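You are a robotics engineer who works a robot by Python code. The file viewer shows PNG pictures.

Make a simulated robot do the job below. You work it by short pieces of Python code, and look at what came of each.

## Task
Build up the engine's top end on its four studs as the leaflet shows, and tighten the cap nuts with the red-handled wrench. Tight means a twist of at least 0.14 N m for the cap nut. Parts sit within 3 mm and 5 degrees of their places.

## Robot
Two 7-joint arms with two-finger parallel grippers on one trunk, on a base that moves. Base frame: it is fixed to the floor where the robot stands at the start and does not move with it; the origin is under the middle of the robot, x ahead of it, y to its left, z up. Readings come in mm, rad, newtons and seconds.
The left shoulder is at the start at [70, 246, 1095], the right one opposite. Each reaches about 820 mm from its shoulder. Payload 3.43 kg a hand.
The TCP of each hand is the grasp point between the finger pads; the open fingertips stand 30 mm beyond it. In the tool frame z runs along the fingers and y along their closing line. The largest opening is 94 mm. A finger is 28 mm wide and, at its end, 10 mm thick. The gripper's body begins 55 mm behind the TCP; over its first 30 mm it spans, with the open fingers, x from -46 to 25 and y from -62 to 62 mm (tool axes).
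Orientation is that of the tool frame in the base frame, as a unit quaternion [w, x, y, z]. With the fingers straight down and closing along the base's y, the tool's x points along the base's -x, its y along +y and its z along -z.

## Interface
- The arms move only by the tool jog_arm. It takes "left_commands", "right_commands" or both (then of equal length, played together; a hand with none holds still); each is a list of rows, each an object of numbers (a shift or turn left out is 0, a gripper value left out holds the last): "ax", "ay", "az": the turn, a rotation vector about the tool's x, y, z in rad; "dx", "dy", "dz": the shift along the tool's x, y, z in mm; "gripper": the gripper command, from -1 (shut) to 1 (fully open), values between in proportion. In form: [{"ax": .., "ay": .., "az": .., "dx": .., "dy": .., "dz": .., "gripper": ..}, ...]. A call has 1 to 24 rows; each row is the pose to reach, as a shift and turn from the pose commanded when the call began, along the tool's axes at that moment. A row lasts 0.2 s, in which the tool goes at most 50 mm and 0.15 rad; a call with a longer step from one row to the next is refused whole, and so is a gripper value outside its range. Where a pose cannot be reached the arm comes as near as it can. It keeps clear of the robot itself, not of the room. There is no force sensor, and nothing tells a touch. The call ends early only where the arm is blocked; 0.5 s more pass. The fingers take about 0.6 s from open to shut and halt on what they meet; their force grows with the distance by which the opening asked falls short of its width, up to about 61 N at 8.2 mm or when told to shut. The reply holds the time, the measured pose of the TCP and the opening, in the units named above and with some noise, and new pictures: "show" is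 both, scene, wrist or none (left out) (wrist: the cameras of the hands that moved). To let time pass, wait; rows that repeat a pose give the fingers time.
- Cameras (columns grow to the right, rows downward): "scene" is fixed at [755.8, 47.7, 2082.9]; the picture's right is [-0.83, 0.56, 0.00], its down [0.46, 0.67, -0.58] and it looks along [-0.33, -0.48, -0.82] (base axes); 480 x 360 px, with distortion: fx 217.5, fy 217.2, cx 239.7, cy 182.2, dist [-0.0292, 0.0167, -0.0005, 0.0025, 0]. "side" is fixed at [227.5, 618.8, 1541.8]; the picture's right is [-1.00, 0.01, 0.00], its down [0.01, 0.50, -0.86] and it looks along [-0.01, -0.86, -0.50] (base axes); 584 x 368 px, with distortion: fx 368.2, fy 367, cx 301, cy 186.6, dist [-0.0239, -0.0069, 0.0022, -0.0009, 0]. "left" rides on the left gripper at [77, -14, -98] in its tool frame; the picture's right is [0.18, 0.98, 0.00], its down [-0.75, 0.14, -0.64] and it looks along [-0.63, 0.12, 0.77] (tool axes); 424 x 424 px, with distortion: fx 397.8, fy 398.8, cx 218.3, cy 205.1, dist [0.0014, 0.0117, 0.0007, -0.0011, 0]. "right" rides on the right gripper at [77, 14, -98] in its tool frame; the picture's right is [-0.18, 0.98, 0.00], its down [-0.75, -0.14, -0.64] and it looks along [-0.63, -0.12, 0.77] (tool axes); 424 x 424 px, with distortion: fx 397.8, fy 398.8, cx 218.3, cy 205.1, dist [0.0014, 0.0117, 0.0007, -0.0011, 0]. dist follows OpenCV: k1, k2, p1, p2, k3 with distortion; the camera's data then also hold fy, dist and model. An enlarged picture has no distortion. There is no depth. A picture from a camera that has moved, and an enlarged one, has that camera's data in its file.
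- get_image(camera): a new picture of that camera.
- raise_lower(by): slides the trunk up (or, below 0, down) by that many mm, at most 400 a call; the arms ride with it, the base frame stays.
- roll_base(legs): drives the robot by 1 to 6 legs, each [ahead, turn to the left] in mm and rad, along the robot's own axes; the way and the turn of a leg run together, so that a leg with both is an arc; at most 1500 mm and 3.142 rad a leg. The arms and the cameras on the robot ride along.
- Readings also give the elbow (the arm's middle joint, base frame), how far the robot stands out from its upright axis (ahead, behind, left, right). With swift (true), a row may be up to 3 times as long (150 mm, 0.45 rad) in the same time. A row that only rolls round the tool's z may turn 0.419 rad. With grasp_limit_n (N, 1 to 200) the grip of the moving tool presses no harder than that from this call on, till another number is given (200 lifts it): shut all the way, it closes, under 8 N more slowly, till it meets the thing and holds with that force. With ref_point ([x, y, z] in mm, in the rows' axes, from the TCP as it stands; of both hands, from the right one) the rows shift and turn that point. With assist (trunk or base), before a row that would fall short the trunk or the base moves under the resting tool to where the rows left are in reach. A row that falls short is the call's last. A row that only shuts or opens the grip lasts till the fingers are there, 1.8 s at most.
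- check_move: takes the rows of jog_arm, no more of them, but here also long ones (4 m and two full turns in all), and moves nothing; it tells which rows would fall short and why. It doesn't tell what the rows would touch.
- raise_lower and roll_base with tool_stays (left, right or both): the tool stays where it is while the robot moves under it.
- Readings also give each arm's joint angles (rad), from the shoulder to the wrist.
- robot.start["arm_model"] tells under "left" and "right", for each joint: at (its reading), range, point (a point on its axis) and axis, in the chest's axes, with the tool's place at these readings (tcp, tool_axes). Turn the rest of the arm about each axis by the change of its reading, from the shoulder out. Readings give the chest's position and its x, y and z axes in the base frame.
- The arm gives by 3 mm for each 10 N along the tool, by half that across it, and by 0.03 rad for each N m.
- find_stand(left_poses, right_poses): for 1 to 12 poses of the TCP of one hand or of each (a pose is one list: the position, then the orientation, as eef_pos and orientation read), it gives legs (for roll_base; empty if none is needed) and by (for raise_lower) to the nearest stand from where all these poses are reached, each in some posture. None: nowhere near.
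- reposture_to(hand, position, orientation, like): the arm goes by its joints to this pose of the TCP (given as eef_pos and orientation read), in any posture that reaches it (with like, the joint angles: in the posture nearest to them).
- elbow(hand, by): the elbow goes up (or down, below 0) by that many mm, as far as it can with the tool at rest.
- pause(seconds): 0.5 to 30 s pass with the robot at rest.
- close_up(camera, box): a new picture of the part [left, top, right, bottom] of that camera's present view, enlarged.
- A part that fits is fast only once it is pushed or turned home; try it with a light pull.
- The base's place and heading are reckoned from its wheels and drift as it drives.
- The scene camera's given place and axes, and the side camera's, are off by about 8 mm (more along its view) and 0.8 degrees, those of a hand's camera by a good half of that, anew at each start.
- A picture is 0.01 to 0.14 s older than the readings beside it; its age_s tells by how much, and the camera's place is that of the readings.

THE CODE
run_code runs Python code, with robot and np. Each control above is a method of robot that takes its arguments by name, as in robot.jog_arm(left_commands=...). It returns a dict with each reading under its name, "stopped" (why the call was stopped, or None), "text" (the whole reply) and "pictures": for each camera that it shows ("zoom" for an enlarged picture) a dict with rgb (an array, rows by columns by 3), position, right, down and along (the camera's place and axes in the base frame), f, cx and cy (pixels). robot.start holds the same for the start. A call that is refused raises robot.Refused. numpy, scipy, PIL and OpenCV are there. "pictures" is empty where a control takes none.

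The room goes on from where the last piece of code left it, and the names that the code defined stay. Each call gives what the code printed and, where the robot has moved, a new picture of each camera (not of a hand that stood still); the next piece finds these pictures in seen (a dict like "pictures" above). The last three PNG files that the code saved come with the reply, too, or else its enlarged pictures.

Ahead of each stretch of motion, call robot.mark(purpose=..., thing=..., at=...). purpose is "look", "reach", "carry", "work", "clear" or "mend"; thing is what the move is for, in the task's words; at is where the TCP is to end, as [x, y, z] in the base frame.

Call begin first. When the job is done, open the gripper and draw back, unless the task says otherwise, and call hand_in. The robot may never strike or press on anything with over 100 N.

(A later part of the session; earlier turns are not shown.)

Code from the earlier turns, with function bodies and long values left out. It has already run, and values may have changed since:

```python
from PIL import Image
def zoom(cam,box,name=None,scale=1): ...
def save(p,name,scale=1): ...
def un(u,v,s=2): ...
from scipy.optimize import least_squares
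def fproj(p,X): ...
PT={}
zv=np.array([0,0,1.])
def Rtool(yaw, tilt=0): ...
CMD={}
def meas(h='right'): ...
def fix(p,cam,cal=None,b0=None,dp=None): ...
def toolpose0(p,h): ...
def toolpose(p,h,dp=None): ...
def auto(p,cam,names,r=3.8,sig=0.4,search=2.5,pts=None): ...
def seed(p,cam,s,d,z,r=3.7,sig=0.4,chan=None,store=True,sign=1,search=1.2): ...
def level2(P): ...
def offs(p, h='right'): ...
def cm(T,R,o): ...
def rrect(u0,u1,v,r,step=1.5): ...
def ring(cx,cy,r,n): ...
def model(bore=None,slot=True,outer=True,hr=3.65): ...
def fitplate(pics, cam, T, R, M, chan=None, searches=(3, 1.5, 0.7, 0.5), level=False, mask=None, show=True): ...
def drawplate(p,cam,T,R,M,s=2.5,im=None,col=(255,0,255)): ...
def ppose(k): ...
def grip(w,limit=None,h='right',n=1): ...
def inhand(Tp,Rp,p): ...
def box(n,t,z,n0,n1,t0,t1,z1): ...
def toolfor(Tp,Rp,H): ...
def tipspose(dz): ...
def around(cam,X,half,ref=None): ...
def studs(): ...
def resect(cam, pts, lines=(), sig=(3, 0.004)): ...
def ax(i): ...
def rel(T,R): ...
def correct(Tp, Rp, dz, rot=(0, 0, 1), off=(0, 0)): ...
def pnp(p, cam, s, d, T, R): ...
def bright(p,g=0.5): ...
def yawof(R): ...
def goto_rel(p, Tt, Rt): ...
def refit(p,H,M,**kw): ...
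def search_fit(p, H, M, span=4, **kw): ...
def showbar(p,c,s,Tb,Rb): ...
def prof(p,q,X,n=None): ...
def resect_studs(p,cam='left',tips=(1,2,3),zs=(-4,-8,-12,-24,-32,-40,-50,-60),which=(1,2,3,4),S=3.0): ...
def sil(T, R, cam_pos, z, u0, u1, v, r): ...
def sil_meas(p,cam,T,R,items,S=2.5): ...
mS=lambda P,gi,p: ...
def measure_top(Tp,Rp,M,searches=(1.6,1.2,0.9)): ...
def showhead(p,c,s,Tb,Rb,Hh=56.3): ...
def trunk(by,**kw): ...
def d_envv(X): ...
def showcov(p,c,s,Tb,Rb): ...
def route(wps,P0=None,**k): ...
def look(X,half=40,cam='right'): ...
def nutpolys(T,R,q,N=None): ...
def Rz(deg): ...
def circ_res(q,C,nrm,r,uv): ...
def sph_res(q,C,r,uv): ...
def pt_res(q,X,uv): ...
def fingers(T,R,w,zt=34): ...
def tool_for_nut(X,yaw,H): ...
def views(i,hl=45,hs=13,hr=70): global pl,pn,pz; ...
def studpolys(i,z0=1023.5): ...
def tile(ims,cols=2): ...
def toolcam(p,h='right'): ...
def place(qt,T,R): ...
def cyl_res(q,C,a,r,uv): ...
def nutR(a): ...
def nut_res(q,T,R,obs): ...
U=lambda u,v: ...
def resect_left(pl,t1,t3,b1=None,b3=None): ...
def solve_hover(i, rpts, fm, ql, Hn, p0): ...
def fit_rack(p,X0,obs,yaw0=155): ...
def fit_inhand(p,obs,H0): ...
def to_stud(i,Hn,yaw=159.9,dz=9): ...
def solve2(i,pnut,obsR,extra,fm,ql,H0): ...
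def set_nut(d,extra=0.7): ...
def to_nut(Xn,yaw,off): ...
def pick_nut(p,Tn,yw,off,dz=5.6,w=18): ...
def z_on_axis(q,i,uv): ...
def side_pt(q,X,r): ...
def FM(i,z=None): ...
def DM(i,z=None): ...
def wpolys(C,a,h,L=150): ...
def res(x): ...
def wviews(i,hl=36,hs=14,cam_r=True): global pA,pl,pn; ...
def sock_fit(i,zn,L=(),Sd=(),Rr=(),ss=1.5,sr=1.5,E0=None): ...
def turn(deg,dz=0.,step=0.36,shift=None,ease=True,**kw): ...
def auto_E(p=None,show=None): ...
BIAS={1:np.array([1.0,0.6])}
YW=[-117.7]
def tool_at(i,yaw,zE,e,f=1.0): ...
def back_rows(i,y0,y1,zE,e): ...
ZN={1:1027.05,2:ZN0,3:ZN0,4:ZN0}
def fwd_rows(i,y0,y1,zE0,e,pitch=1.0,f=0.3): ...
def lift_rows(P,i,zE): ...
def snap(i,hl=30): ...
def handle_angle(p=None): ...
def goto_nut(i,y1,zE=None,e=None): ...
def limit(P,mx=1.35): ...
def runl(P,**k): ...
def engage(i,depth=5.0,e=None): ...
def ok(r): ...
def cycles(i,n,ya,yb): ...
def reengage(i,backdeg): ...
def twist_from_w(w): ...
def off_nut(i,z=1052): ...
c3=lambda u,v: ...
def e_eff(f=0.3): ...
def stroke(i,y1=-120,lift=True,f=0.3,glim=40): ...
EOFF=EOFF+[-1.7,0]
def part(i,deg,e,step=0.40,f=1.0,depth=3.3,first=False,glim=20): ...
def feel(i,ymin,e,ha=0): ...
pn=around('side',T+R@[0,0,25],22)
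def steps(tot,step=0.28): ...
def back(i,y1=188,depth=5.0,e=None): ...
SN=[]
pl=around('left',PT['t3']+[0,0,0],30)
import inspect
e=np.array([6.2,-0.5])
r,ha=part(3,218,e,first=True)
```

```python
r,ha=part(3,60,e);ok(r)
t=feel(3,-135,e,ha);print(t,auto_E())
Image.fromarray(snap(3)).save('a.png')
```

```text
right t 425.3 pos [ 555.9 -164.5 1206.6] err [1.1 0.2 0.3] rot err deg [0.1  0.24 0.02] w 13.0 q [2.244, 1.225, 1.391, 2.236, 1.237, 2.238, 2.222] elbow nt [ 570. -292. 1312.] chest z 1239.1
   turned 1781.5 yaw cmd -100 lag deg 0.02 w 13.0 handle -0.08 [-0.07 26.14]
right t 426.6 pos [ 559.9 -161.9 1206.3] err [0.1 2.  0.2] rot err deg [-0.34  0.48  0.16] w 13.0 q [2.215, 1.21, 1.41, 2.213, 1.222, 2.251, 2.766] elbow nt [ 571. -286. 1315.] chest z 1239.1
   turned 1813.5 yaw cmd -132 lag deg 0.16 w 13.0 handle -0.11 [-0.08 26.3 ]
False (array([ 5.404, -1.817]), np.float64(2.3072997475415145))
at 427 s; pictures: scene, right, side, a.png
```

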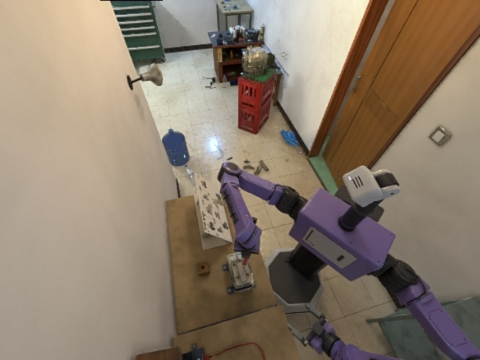

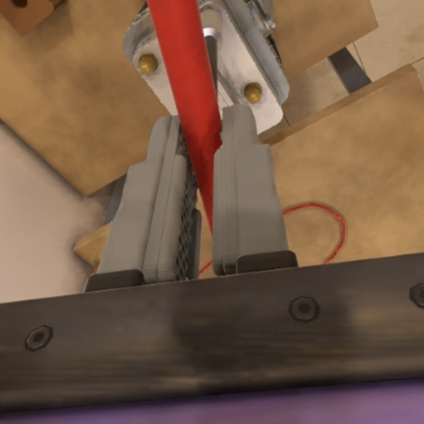

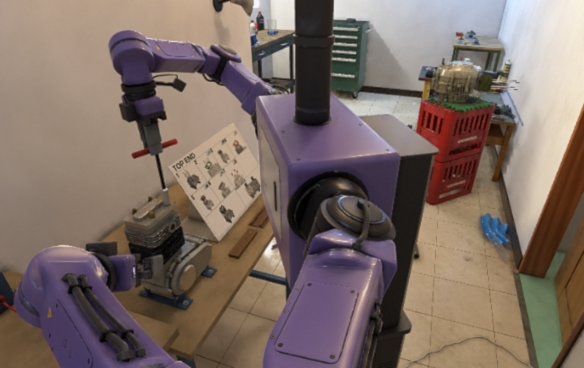

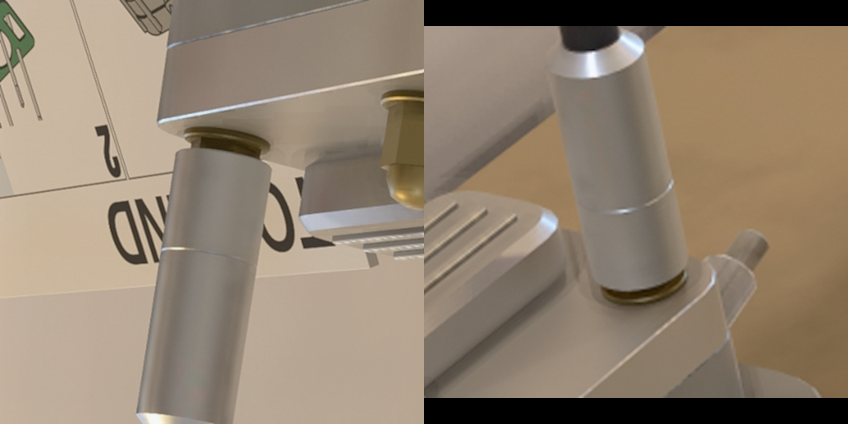

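```python
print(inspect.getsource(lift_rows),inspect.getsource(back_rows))
zl=ZN[3]+12.8;y1=YW[0]+308;e=auto_E()[0];print(e,y1)
P=lift_rows(CMD['right'],3,zl);CMD0=CMD['right'];CMD['right']=P[-1]
try: P2=back_rows(3,YW[0]+3,y1,zl,e)+[tool_at(3,y1,z,e) for z in(zl-1,zl-4,zl-7.5,ZN[3]+3.4)]
finally: CMD['right']=CMD0
print(len(P),len(P2),len(limit(P+P2)))
```

```text
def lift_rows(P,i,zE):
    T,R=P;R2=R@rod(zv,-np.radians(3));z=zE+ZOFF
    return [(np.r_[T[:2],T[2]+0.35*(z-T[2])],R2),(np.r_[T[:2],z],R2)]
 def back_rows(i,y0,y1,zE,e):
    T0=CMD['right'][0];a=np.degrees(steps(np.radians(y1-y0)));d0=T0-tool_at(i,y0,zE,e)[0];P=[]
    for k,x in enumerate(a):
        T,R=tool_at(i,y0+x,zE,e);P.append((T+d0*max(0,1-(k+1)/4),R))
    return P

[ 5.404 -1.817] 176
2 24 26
at 427 s; pictures: 1193_zoom.png
```

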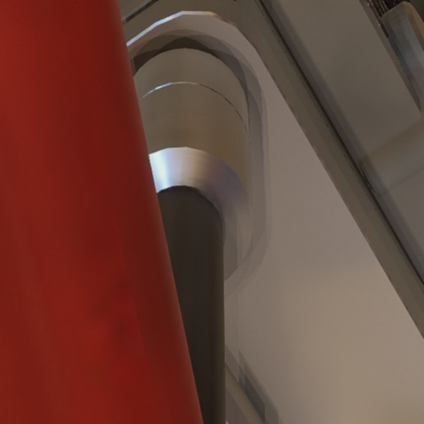

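```python
e=np.array([6.0,-1.2])
P=lift_rows(CMD['right'],3,zl);CMD0=CMD['right'];CMD['right']=P[-1]
try: P+=back_rows(3,YW[0]+3,y1,zl,e)
finally: CMD['right']=CMD0
r=runl(P,grasp_limit_n=50);YW[0]=y1;ok(r)
ee,sc=auto_E();print(ee,sc)
if sc>1.6 and np.linalg.norm(ee-e)<2: e=ee
r=runl([tool_at(3,y1,z,e) for z in(zl-1,zl-4,zl-7.5,ZN[3]+3.6)]);ok(r)
print(auto_E(),handle_angle())
Image.fromarray(snap(3)).save('a.png')
```

```text
right t 431.5 pos [ 561.1 -168.9 1217.3] err [0.3 1.3 1.7] rot err deg [ 0.11 -0.12 -0.24] w 12.8 q [2.503, 1.194, 1.131, 2.206, 1.337, 2.155, -2.602] elbow nt [ 557. -293. 1337.] chest z 1239.3
[5.972 0.1  ] 1.834693484813442
right t 432.8 pos [ 561.5 -168.4 1207. ] err [-0.4  0.9  0.6] rot err deg [-0.   -0.11 -0.24] w 12.8 q [2.485, 1.199, 1.122, 2.222, 1.333, 2.128, -2.58] elbow nt [ 559. -294. 1333.] chest z 1239.3
(array([ 5.972, -0.042]), np.float64(1.8261674163792025)) (np.float64(-0.03), array([ 0.  , 25.48]), np.float64(0.56), np.float64(0.67))
at 433 s; pictures: scene, right, side, a.png
```

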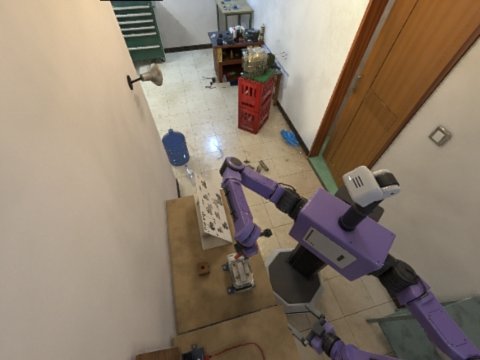

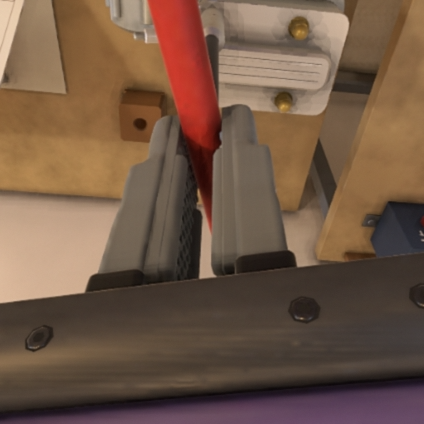

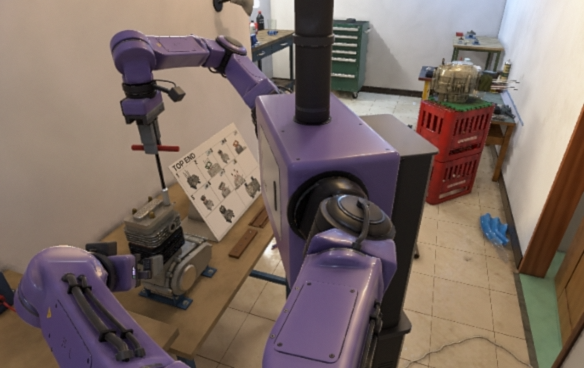

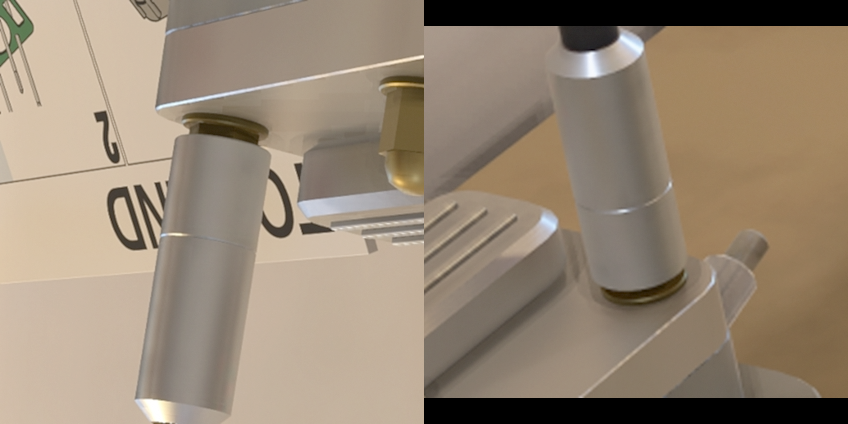

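```python
e=np.array([5.8,-0.8])
r,ha=part(3,78,e,first=True);ok(r)
t=feel(3,-135,e,ha);print(t,auto_E())
Image.fromarray(snap(3)).save('a.png')
```

```text
right t 434.4 pos [ 558.9 -171.9 1207.5] err [0.4 2.  1.6] rot err deg [-0.09  0.08  0.44] w 13.2 q [2.459, 1.225, 1.157, 2.232, 1.306, 2.162, -1.248] elbow nt [ 558. -298. 1327.] chest z 1239.3
   turned 1883.5 yaw cmd 98 lag deg 0.44 w 13.2 handle -0.25 [-0.1  26.26]
right t 435.7 pos [ 555.3 -172.1 1207.1] err [0.9 2.3 1.3] rot err deg [ 0.22 -0.13  0.33] w 13.2 q [2.403, 1.248, 1.225, 2.25, 1.279, 2.192, -0.691] elbow nt [ 560. -302. 1319.] chest z 1239.4
   turned 1915.5 yaw cmd 66 lag deg 0.33 w 13.2 handle -0.35 [-0.08 26.05]
right t 437.0 pos [ 552.  -171.6 1205.8] err [0.4 1.1 0.1] rot err deg [ 0.21 -0.3   0.44] w 13.2 q [2.386, 1.25, 1.25, 2.26, 1.278, 2.196, -0.122] elbow nt [ 562. -301. 1321.] chest z 1239.4
   turned 1947.5 yaw cmd 34 lag deg 0.44 w 13.2 handle -0.48 [-0.03 25.46]
right t 438.1 pos [ 549.5 -170.9 1206.6] err [-0.9 -0.3  1. ] rot err deg [ 0.14 -0.33  0.33] w 13.2 q [2.37, 1.246, 1.269, 2.264, 1.276, 2.196, 0.307] elbow nt [ 560. -298. 1318.] chest z 1239.4
   turned 1971.5 yaw cmd 10 lag deg 0.33 w 13.2 handle -0.66 [ 0.05 24.81]
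right t 439.1 pos [ 550.5 -168.3 1206.4] err [0.4 0.7 0.8] rot err deg [ 0.1  -0.23  0.73] w 13.3 q [2.356, 1.237, 1.281, 2.262, 1.278, 2.196, 0.588] elbow nt [ 562. -296. 1318.] chest z 1239.4
   turned 1987.5 yaw cmd -6 lag deg 0.73 w 13.3 handle -0.99 [ 0.26 23.96]
right t 439.9 pos [ 552.3 -166.7 1206.9] err [2.  0.7 1.4] rot err deg [ 0.11 -0.02  0.8 ] w 13.3 q [2.344, 1.232, 1.292, 2.255, 1.278, 2.197, 0.864] elbow nt [ 562. -296. 1320.] chest z 1239.4
   turned 2003.5 yaw cmd -22 lag deg 0.8 w 13.3 handle -1.05 [ 0.15 25.16]
right t 440.8 pos [ 552.2 -165.8 1206. ] err [1.3 0.1 0.5] rot err deg [-0.   -0.36  0.91] w 13.3 q [2.332, 1.227, 1.304, 2.257, 1.274, 2.196, 1.148] elbow nt [ 563. -294. 1321.] chest z 1239.4
   turned 2019.5 yaw cmd -38 lag deg 0.91 w 13.3 handle -1.15 [ 0.12 25.33]
right t 442.1 pos [ 552.1 -164.1 1207. ] err [0.2 0.5 1.6] rot err deg [-0.31  0.16  1.02] w 18.1 q [2.32, 1.218, 1.312, 2.248, 1.274, 2.203, 1.424] elbow nt [ 564. -292. 1324.] chest z 1239.4
   turned 2035.5 yaw cmd -54 lag deg 1.02 w 18.1 handle -1270.42 [ 0.19 25.43]
True (array([7.463, 0.242]), np.float64(0.8514566649514564))
at 442 s; pictures: scene, right, side, a.png
```

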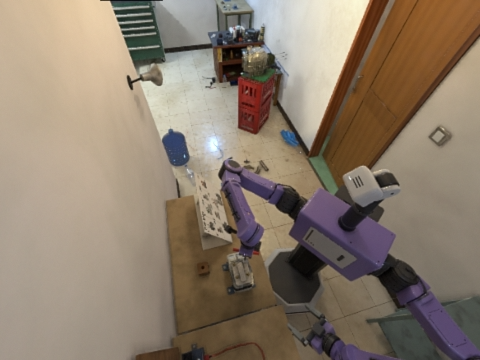

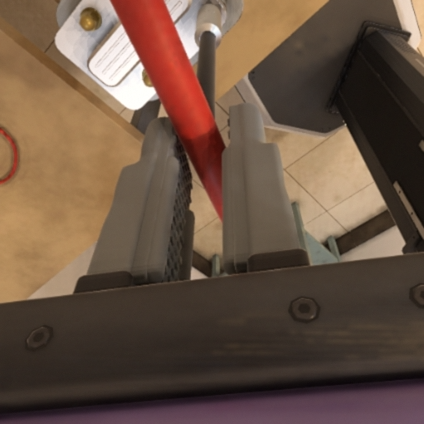

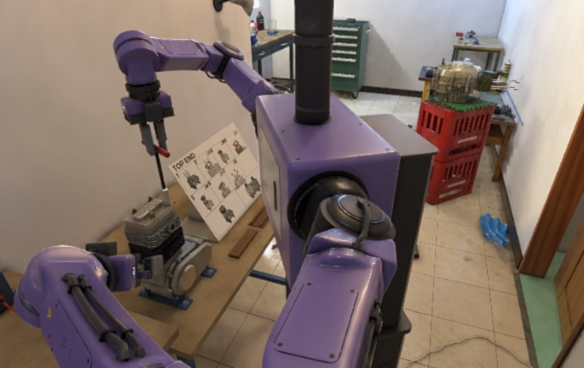

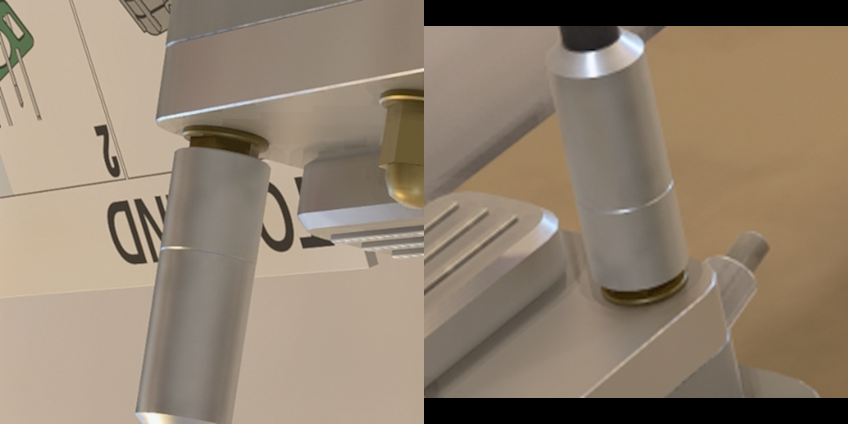

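```python
robot.mark(purpose='work',thing='near front cap nut, second round with the red-handled wrench',at=[float(v) for v in tool_at(1,52,ZN[1]+4,np.array([6,-1]))[0]])
r=off_nut(3);ok(r)
print(auto_E(),handle_angle(),YW)
Image.fromarray(snap(3)).save('a.png')
```

```text
twist 10.4 aligned yaw -35.0
right t 443.6 pos [ 552.3 -165.5 1232.5] err [ 0.4 -0.9  0.5] rot err deg [0.04 0.11 0.03] w 13.2 q [2.368, 1.194, 1.34, 2.197, 1.281, 2.285, 1.107] elbow nt [ 564. -289. 1328.] chest z 1236.6
(array([-0.133, -2.172]), np.float64(0.8104915562573611)) (np.float64(-0.18), array([ 0.07, 25.49]), np.float64(0.02), np.float64(0.6)) [np.float64(-38.1)]
at 444 s; pictures: scene, right, side, a.png
```

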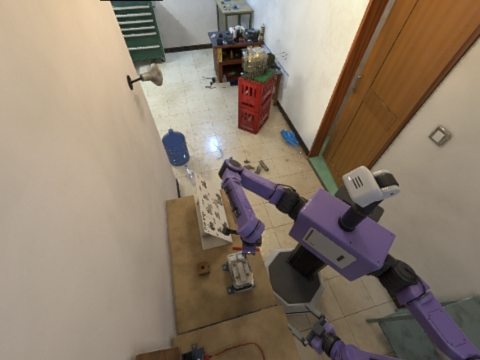

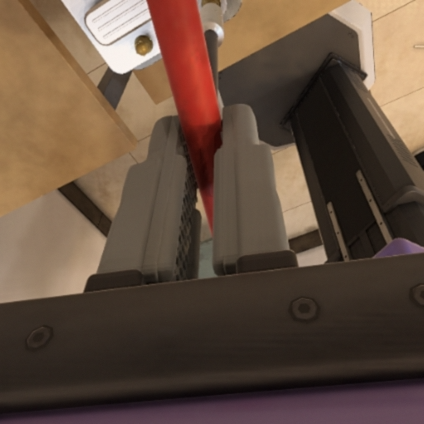

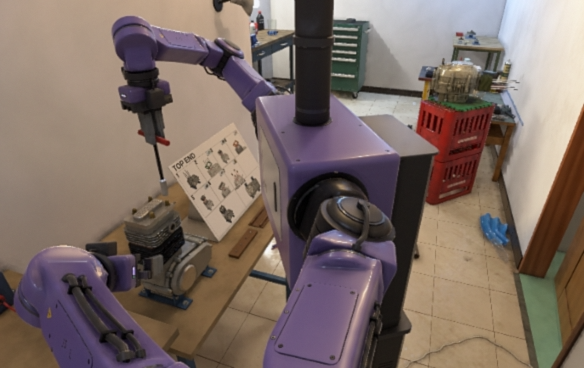

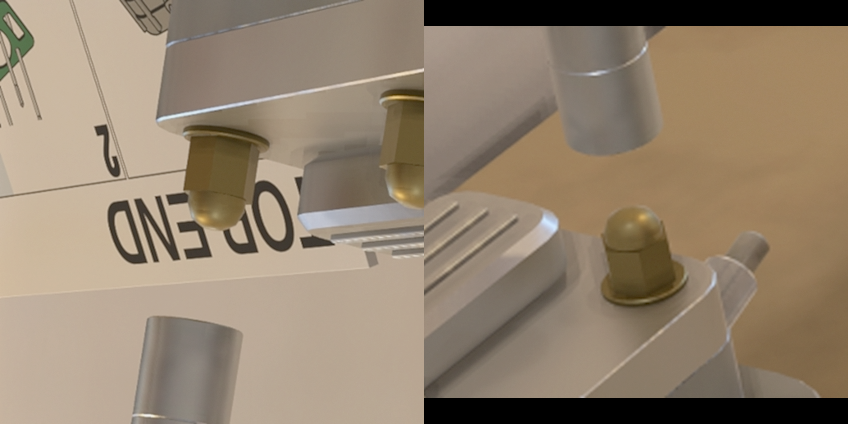

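```python
pA=zoom('right',[175,0,255,80]);save(bright(pA,0.6),'c.png',1.5)
print(auto_E(),auto_E())
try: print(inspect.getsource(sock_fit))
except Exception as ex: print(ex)
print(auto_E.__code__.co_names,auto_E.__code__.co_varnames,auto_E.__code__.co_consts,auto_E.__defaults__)
```

```text
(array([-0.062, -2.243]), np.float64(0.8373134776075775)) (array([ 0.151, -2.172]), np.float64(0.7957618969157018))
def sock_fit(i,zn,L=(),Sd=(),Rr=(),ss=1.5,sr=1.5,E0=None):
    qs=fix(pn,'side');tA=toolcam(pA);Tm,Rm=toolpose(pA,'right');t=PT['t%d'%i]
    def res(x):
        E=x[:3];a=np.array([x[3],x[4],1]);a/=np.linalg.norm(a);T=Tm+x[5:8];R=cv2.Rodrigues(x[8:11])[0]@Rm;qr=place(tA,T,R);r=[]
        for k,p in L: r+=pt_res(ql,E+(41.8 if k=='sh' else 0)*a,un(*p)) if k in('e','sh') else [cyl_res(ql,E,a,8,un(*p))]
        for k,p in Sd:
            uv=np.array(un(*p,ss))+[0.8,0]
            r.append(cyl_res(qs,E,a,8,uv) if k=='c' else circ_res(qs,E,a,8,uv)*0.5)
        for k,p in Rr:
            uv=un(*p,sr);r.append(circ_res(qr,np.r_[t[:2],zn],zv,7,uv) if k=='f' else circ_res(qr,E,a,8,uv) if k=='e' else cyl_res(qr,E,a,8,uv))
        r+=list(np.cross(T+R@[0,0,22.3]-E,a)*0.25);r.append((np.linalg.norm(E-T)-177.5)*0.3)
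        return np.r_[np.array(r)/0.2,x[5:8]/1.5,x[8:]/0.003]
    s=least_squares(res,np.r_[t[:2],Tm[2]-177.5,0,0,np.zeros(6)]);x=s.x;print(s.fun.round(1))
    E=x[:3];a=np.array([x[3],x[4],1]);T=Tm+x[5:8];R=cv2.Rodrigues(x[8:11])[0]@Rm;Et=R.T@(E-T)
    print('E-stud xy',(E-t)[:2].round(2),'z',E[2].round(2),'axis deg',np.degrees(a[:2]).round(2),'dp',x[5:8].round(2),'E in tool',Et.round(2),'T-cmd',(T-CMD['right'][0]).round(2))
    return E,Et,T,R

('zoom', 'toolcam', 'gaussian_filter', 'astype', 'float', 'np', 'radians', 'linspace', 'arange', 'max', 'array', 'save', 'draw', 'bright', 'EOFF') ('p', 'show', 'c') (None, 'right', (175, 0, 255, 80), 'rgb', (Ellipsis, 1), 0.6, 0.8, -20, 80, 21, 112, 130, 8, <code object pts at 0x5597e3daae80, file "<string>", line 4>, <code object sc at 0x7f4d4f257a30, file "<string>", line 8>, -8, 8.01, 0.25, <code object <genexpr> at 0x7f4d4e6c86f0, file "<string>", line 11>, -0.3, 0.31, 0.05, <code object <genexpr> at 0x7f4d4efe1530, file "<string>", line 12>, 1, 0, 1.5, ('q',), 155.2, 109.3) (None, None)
at 444 s; pictures: c.png
```

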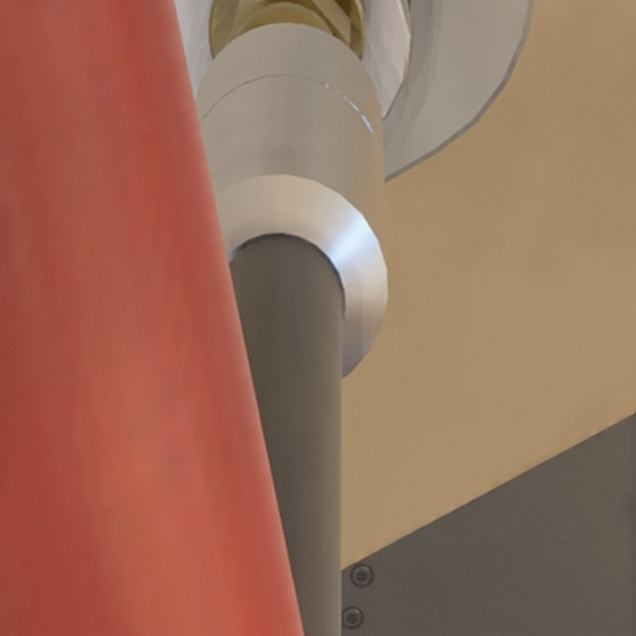

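```python
import dis
c=auto_E.__code__
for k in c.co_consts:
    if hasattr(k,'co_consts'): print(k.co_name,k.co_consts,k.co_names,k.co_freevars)
def widen(c):
    return c.replace(co_consts=tuple(widen(k) if hasattr(k,'co_consts') and k.co_name=='<genexpr>' else (-13 if (type(k) is int and k==-8) else 13.01 if (type(k) is float and k==8.01) else k) for k in c.co_consts))
auto_E.__code__=widen(c)
print(auto_E(),auto_E(show=True),handle_angle())
```

```text
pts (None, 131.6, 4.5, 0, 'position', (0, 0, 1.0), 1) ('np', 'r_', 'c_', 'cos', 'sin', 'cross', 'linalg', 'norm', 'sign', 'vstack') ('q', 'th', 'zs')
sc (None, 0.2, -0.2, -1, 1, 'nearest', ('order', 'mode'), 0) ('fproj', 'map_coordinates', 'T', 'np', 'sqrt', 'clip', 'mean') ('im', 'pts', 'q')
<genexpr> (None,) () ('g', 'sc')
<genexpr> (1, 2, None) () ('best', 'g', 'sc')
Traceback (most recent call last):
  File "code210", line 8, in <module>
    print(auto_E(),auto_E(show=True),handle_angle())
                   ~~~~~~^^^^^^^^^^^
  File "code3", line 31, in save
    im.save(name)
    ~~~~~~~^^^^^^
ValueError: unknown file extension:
at 444 s; pictures: 1237_zoom.png, 1238_zoom.png
```

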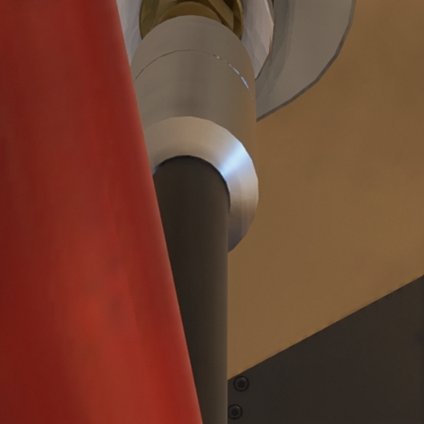

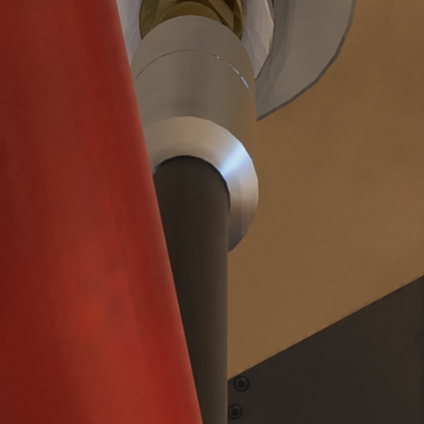

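```python
print(auto_E(),auto_E(show='c.png'),handle_angle())
p=zoom('right',[120,0,300,260]);save(bright(p,0.6),'a.png',2)
print(EOFF)
p=around('side',meas()[0]+[0,0,-70],60);save(bright(p,0.7),'b.png',1.5)
```

```text
(array([ 9.522, -0.184]), np.float64(2.438753925557999)) (array([ 9.522, -0.184]), np.float64(2.4182030203111267)) (np.float64(-0.18), array([ 0.07, 25.55]), np.float64(0.0), np.float64(0.55))
[-4.038 -0.397]
at 444 s; pictures: c.png, a.png, b.png
```

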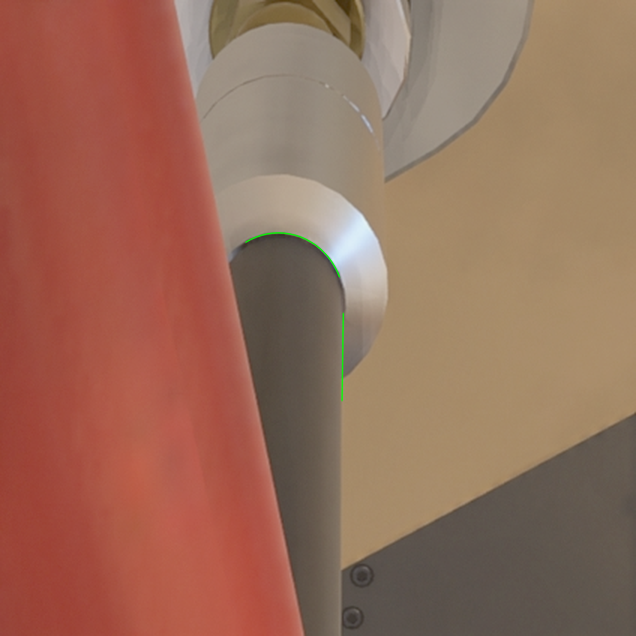

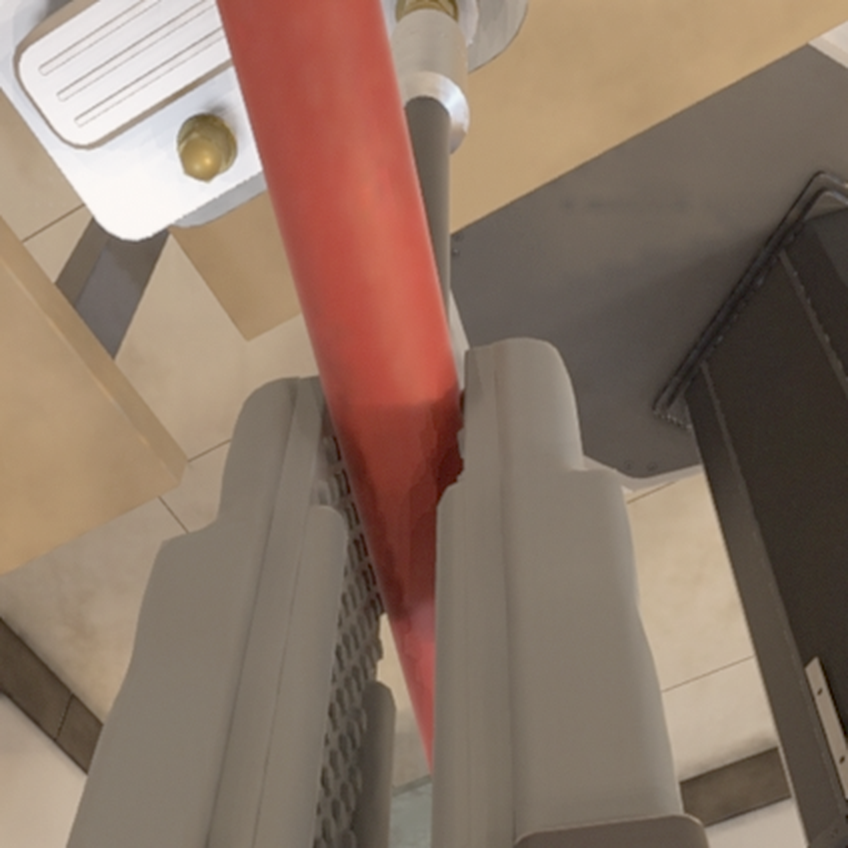

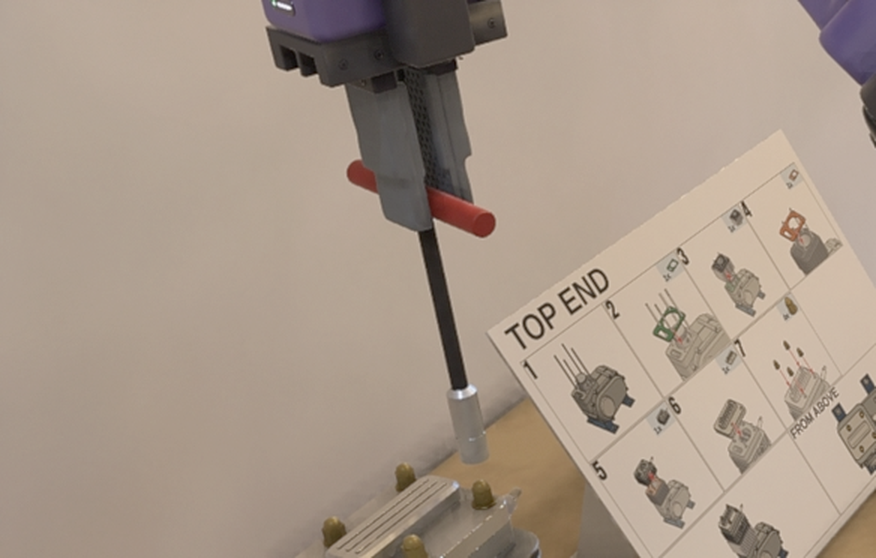

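```python
e=np.array([9.3,-0.3])
P=goto_nut(1,52,e=e);print(len(P),len(limit(P)))
r=runl(P,grasp_limit_n=50);YW[0]=52;ok(r)
print(auto_E(),handle_angle())
wviews(1)
```

```text
8 8
right t 445.7 pos [ 569.2 -120.2 1220.7] err [-1.   1.8  1.2] rot err deg [-0.15  0.05 -0.3 ] w 12.3 q [2.354, 1.025, 1.272, 2.119, 1.388, 2.1, -0.318] elbow nt [ 579. -249. 1356.] chest z 1236.7
(array([ 9.522, -0.184]), np.float64(2.421617398470935)) (np.float64(0.0), array([-0.08, 25.88]), np.float64(-0.08), np.float64(0.73))
at 446 s; pictures: scene, right, side, a.png, b.png, c.png
```

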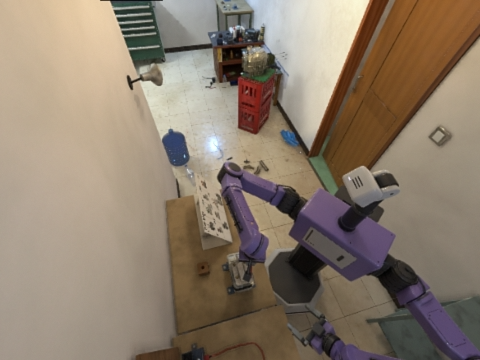

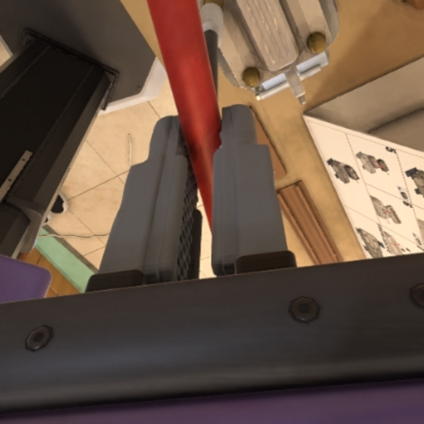

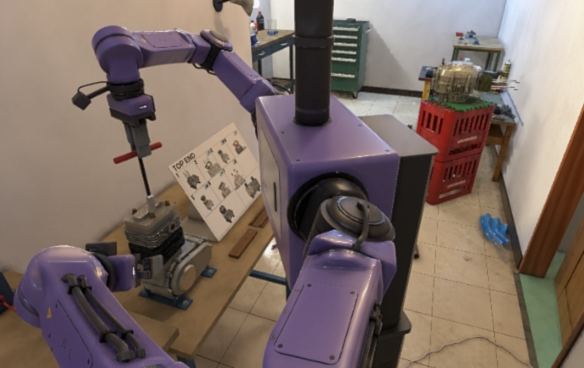

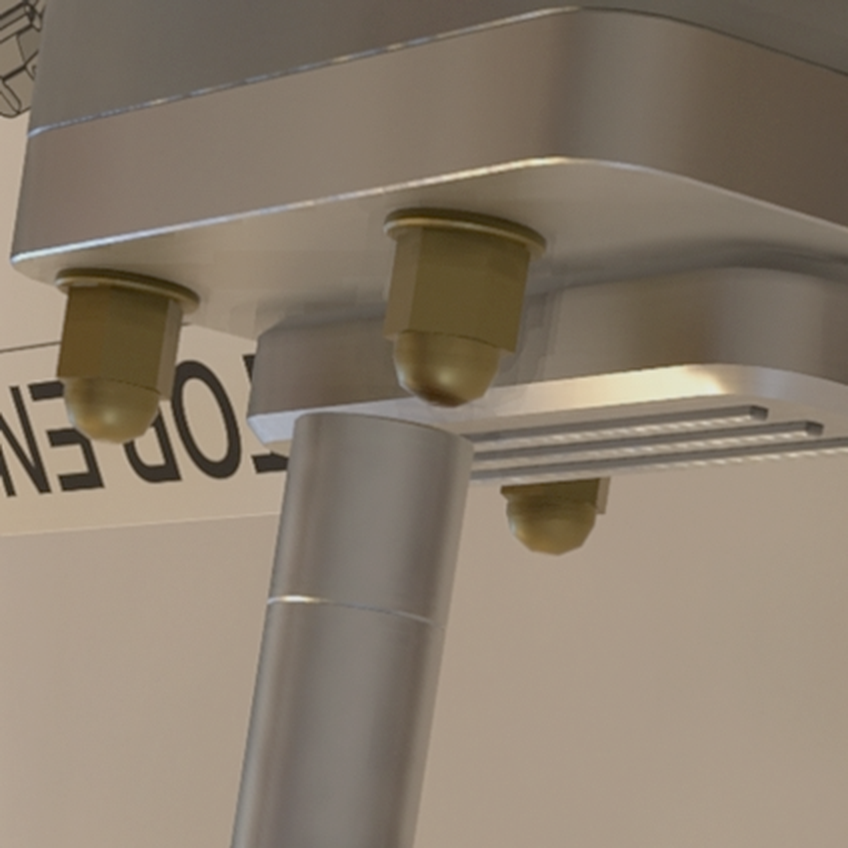

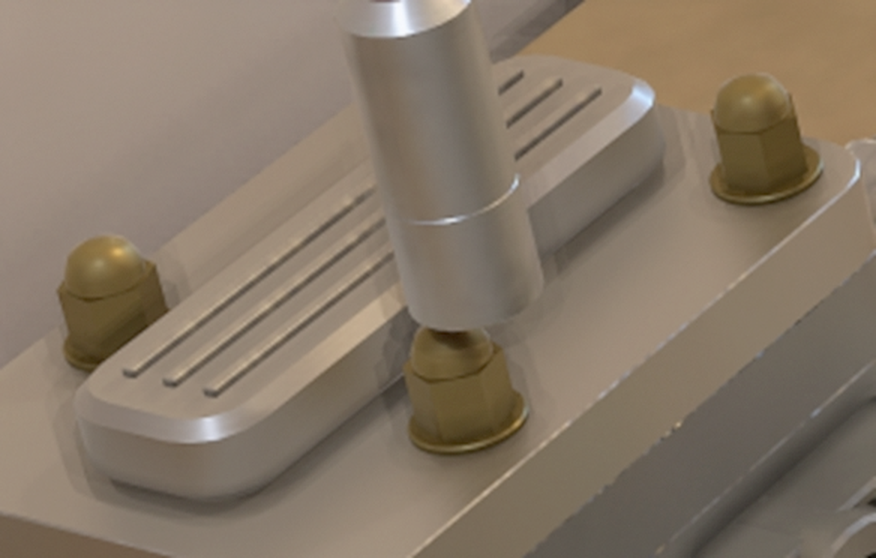

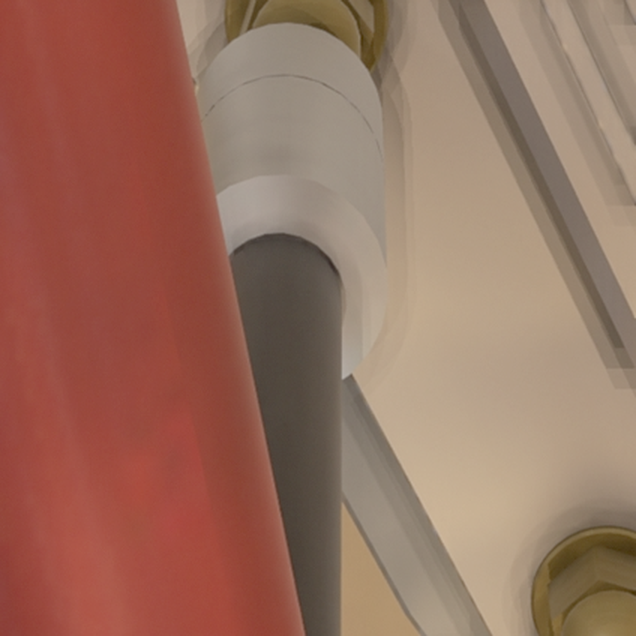

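```python
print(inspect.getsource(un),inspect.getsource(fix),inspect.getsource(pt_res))
t=PT['t1'];zn=ZN[1]
qL=fix(pl,'left');qS=fix(pn,'side')
def pj(q,X,s): return (np.array(fproj(q,np.array([X]))[0])+0.5)*s-0.5
for q,s in((qL,2),(qS,1.5)):
    print([pj(q,np.r_[t[:2],zn+h],s).round(1) for h in(0.5,10.3,15.3,18)])
print('cmd',CMD['right'][0],'meas',meas()[0],t)
```

```text
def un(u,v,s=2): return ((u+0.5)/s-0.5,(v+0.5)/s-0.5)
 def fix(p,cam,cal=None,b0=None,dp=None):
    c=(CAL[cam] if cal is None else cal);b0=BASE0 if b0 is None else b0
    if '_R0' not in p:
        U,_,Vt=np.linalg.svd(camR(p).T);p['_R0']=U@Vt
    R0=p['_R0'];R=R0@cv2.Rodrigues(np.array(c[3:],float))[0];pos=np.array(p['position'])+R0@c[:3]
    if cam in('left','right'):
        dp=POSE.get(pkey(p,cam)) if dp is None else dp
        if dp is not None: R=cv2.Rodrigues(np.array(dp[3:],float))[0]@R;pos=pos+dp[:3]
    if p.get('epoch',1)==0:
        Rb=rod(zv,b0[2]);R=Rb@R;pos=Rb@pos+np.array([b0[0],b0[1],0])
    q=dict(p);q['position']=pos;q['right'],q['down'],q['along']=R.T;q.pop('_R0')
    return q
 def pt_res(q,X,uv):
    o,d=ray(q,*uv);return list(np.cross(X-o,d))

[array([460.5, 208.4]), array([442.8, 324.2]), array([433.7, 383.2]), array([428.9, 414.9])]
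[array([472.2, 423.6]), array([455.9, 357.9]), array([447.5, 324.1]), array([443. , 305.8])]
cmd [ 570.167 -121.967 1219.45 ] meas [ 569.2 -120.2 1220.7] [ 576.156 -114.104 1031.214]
at 446 s; pictures: none, as the robot has not moved
```

```python
def sock_rel(i,uvL,shL,uvS,shS):
    t=PT['t%d'%i];qL=fix(pl,'left');qS=fix(pn,'side')
    def res(E): return np.r_[(pj(qL,E,2)+shL-uvL)/11,(pj(qS,E,1.5)+shS-uvS)/8.5]
    s=least_squares(res,t+[0,0,8]);print('res',s.fun.round(2));return s.x
E=sock_rel(1,np.array([383,433]),np.array([5,23]),np.array([474.5,289]),np.array([-4,-3]))
print(E,E-t)
T,R=toolpose(pA,'right');print(T,R.T@(E-T),Rtool(52).T@(E-CMD['right'][0]))
# right camera: flange and socket mouth
tA=toolcam(pA)
def res(x):
    return [circ_res(tA,np.array([x[0],x[1],T[2]-ZN[1]-0.5]),zv,7,un(*p,1.5)) for p in[(225,15),(228,38),(388,20),(384,50),(374,68)]]
s=least_squares(res,[5,0]);print('nut in tool',s.x,s.fun.round(2))
def res(x):
    return [circ_res(tA,np.array([x[0],x[1],T[2]-E[2]]),zv,8,un(*p,1.5)) for p in[(295,22),(230,42),(360,58),(260,27),(335,36),(208,70),(378,92)]]
s=least_squares(res,[5,0]);print('mouth in tool',s.x,s.fun.round(2),T[2]-E[2])
```

```text
res [0.21 0.15 0.25 0.1 ]
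[ 572.499 -116.793 1040.693] [-3.657 -2.689  9.479]
[ 569.598 -120.499 1221.611] [  5.281  -0.465 180.901] [  5.513  -1.348 178.757]
nut in tool [12.205  1.763] [ 0.02 -0.03 -0.05  0.07 -0.03]
mouth in tool [ 8.178 -0.354] [ 0.08  0.04 -0.01 -0.01  0.02 -0.13 -0.1 ] 180.9174432278528
at 446 s; pictures: none, as the robot has not moved
```

```python
e=np.array([7.5,-0.8]);BIAS[1]=np.array([-1.6,-0.5])
T1,R1=tool_at(1,52,ZN[1]+15.3-0.3,e);print(T1-CMD['right'][0])
T0=CMD['right'][0]
r=runl([(np.r_[(T0+0.7*(T1-T0))[:2],T0[2]-0.5],R1),(T1,R1)]);ok(r)
wviews(1)
```

```text
[ 3.602  1.961 -1.8  ]
right t 446.5 pos [ 573.5 -119.2 1218.2] err [-0.3  0.8  0.5] rot err deg [-0.26  0.   -0.41] w 12.3 q [2.347, 1.016, 1.269, 2.105, 1.386, 2.091, -0.318] elbow nt [ 576. -245. 1357.] chest z 1236.6
at 446 s; pictures: scene, right, side, a.png, b.png, c.png
```

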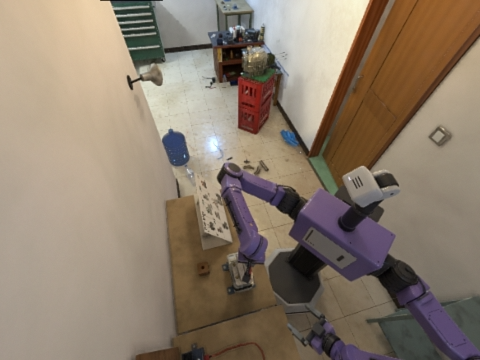

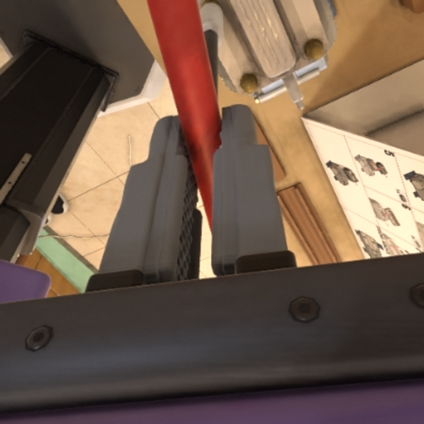

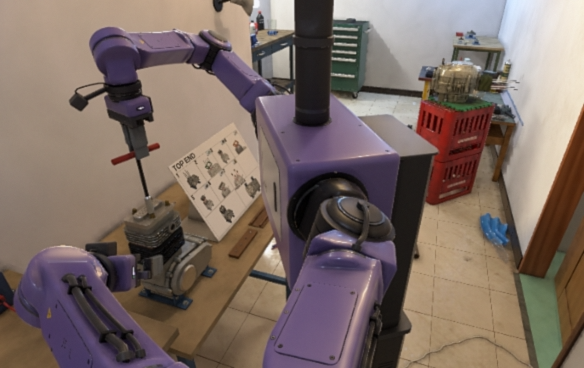

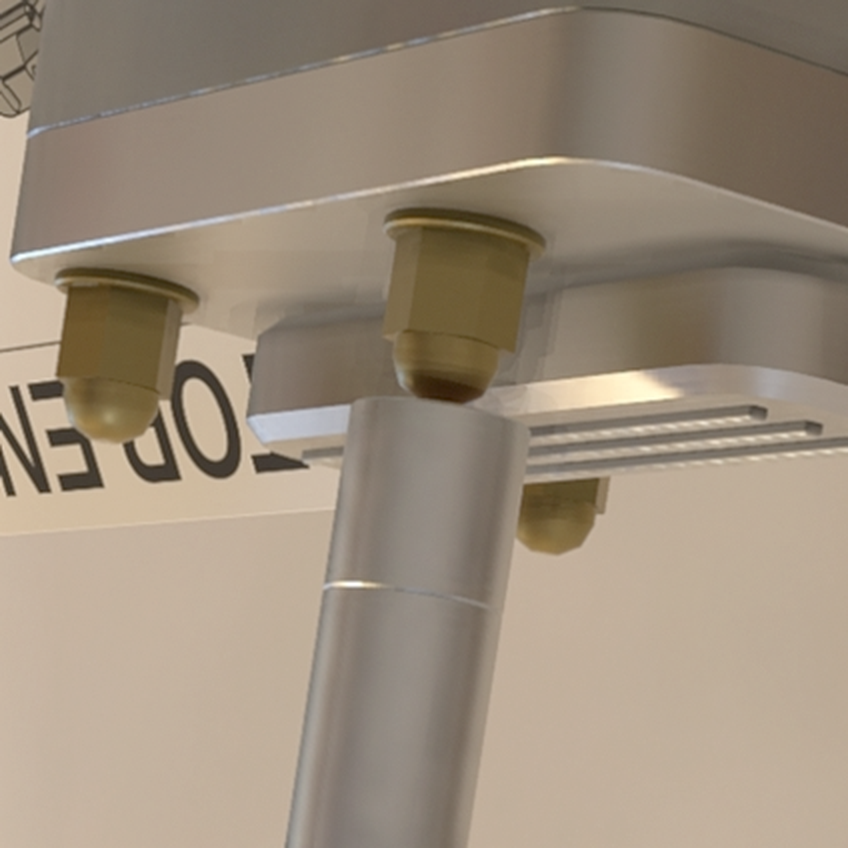

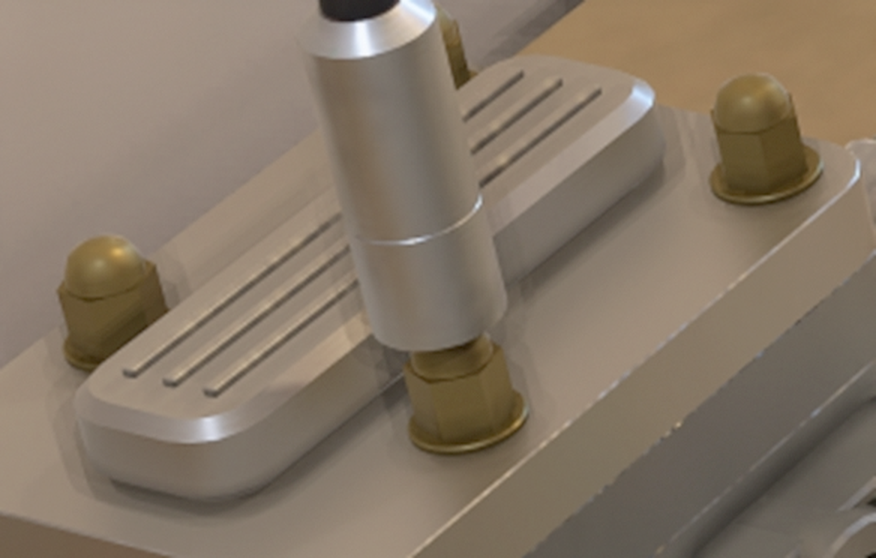

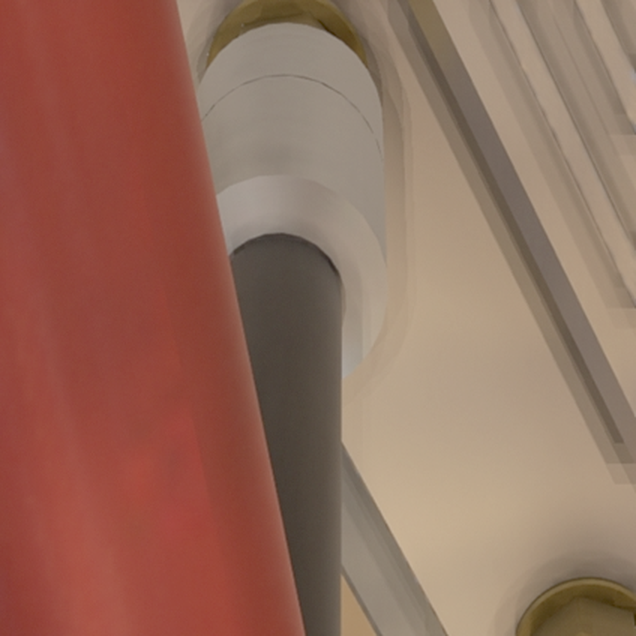

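```python
E=sock_rel(1,np.array([440,416]),np.array([5,23]),np.array([438.5,310]),np.array([-4,-3]));print(E,E-t)
T,R=toolpose(pA,'right');tA=toolcam(pA)
def cfit(pts,z,r,s=1.5):
    q=least_squares(lambda x:[circ_res(tA,np.array([x[0],x[1],z]),zv,r,un(*p,s)) for p in pts],[8,0]);return q.x.round(2),np.abs(q.fun).max().round(2)
print(cfit([(208,55),(220,27),(245,3),(335,7),(358,35),(368,62)],T[2]-ZN[1]-0.5,7),cfit([(295,22),(230,42),(360,58),(260,27),(335,36),(208,70),(378,92)],T[2]-E[2],8))
```

```text
res [0.17 0.12 0.2  0.08]
[ 576.864 -115.404 1038.593] [ 0.708 -1.3    7.379]
(array([ 8.34, -0.65]), np.float64(0.05)) (array([ 8.24, -0.34]), np.float64(0.13))
at 446 s; pictures: none, as the robot has not moved
```

```python
r=engage(1,3.3,e);ok(r)
print(auto_E(),handle_angle())
Image.fromarray(snap(1)).save('a.png')
```

```text
right t 447.6 pos [ 574.8 -117.9 1207. ] err [1.  2.1 1. ] rot err deg [-0.25  0.26  0.1 ] w 12.3 q [2.323, 1.026, 1.26, 2.126, 1.379, 2.059, -0.304] elbow nt [ 579. -247. 1353.] chest z 1236.6
(array([ 9.522, -0.184]), np.float64(2.5442544142409362)) (np.float64(0.03), array([-0.11, 25.98]), np.float64(-0.1), np.float64(0.64))
at 448 s; pictures: scene, right, side, a.png
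```

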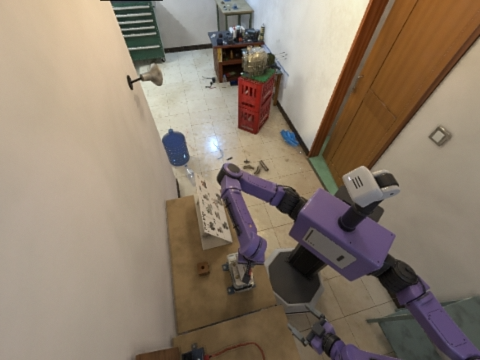

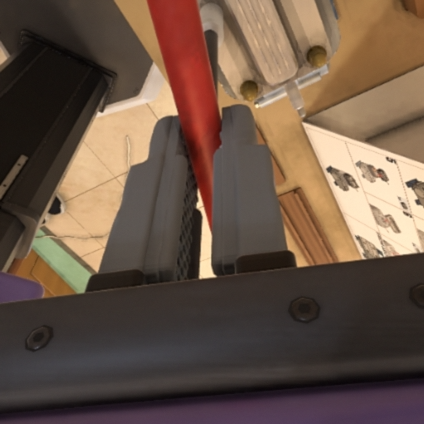

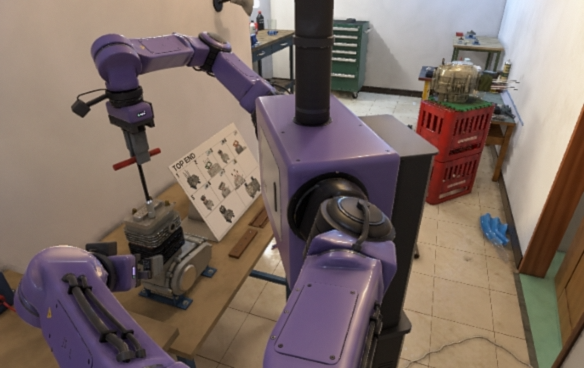

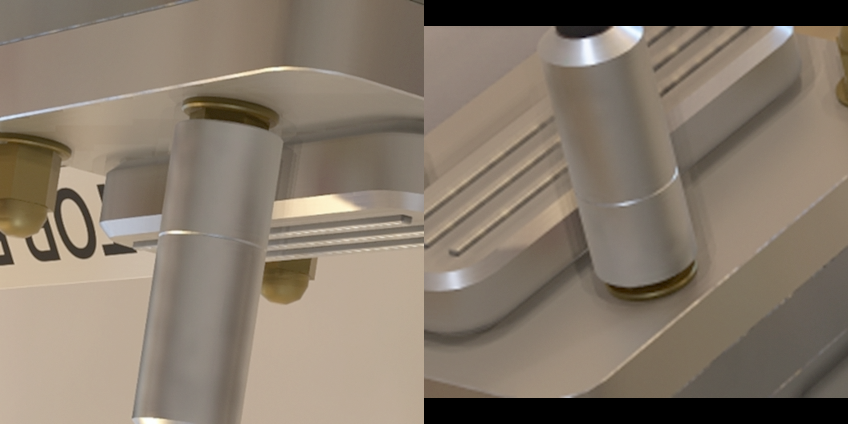

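```python
def feel2(i,ymin,e,ha=0,lim=-0.97):
    while YW[0]>ymin+5:
        d=min(12 if ha<-0.8 else 16 if ha<-0.6 else 24 if ha<-0.45 else 32,YW[0]-ymin)
        r,ha=part(i,d,e)
        if r['right_width']>14.0 or r['stopped'] or ha<lim: return True
    return False
r,ha=part(1,16,e,first=True)
print(ha,auto_E())
if r['right_width']<14.0 and ha>-0.97: print(feel2(1,-135,e,ha),auto_E())
Image.fromarray(snap(1)).save('a.png')
```

```text
right t 448.6 pos [ 571.1 -117.8 1206.9] err [-1.1  0.9  1. ] rot err deg [-0.07  0.22  1.2 ] w 16.1 q [2.286, 1.028, 1.306, 2.129, 1.358, 2.08, -0.038] elbow nt [ 582. -245. 1345.] chest z 1236.5
   turned 1949.5 yaw cmd 36 lag deg 1.2 w 16.1 handle -6.29 [ 0.18 24.79]
-6.29 (array([ 9.096, -0.255]), np.float64(2.3808542068016783))
at 449 s; pictures: scene, right, side, a.png
```

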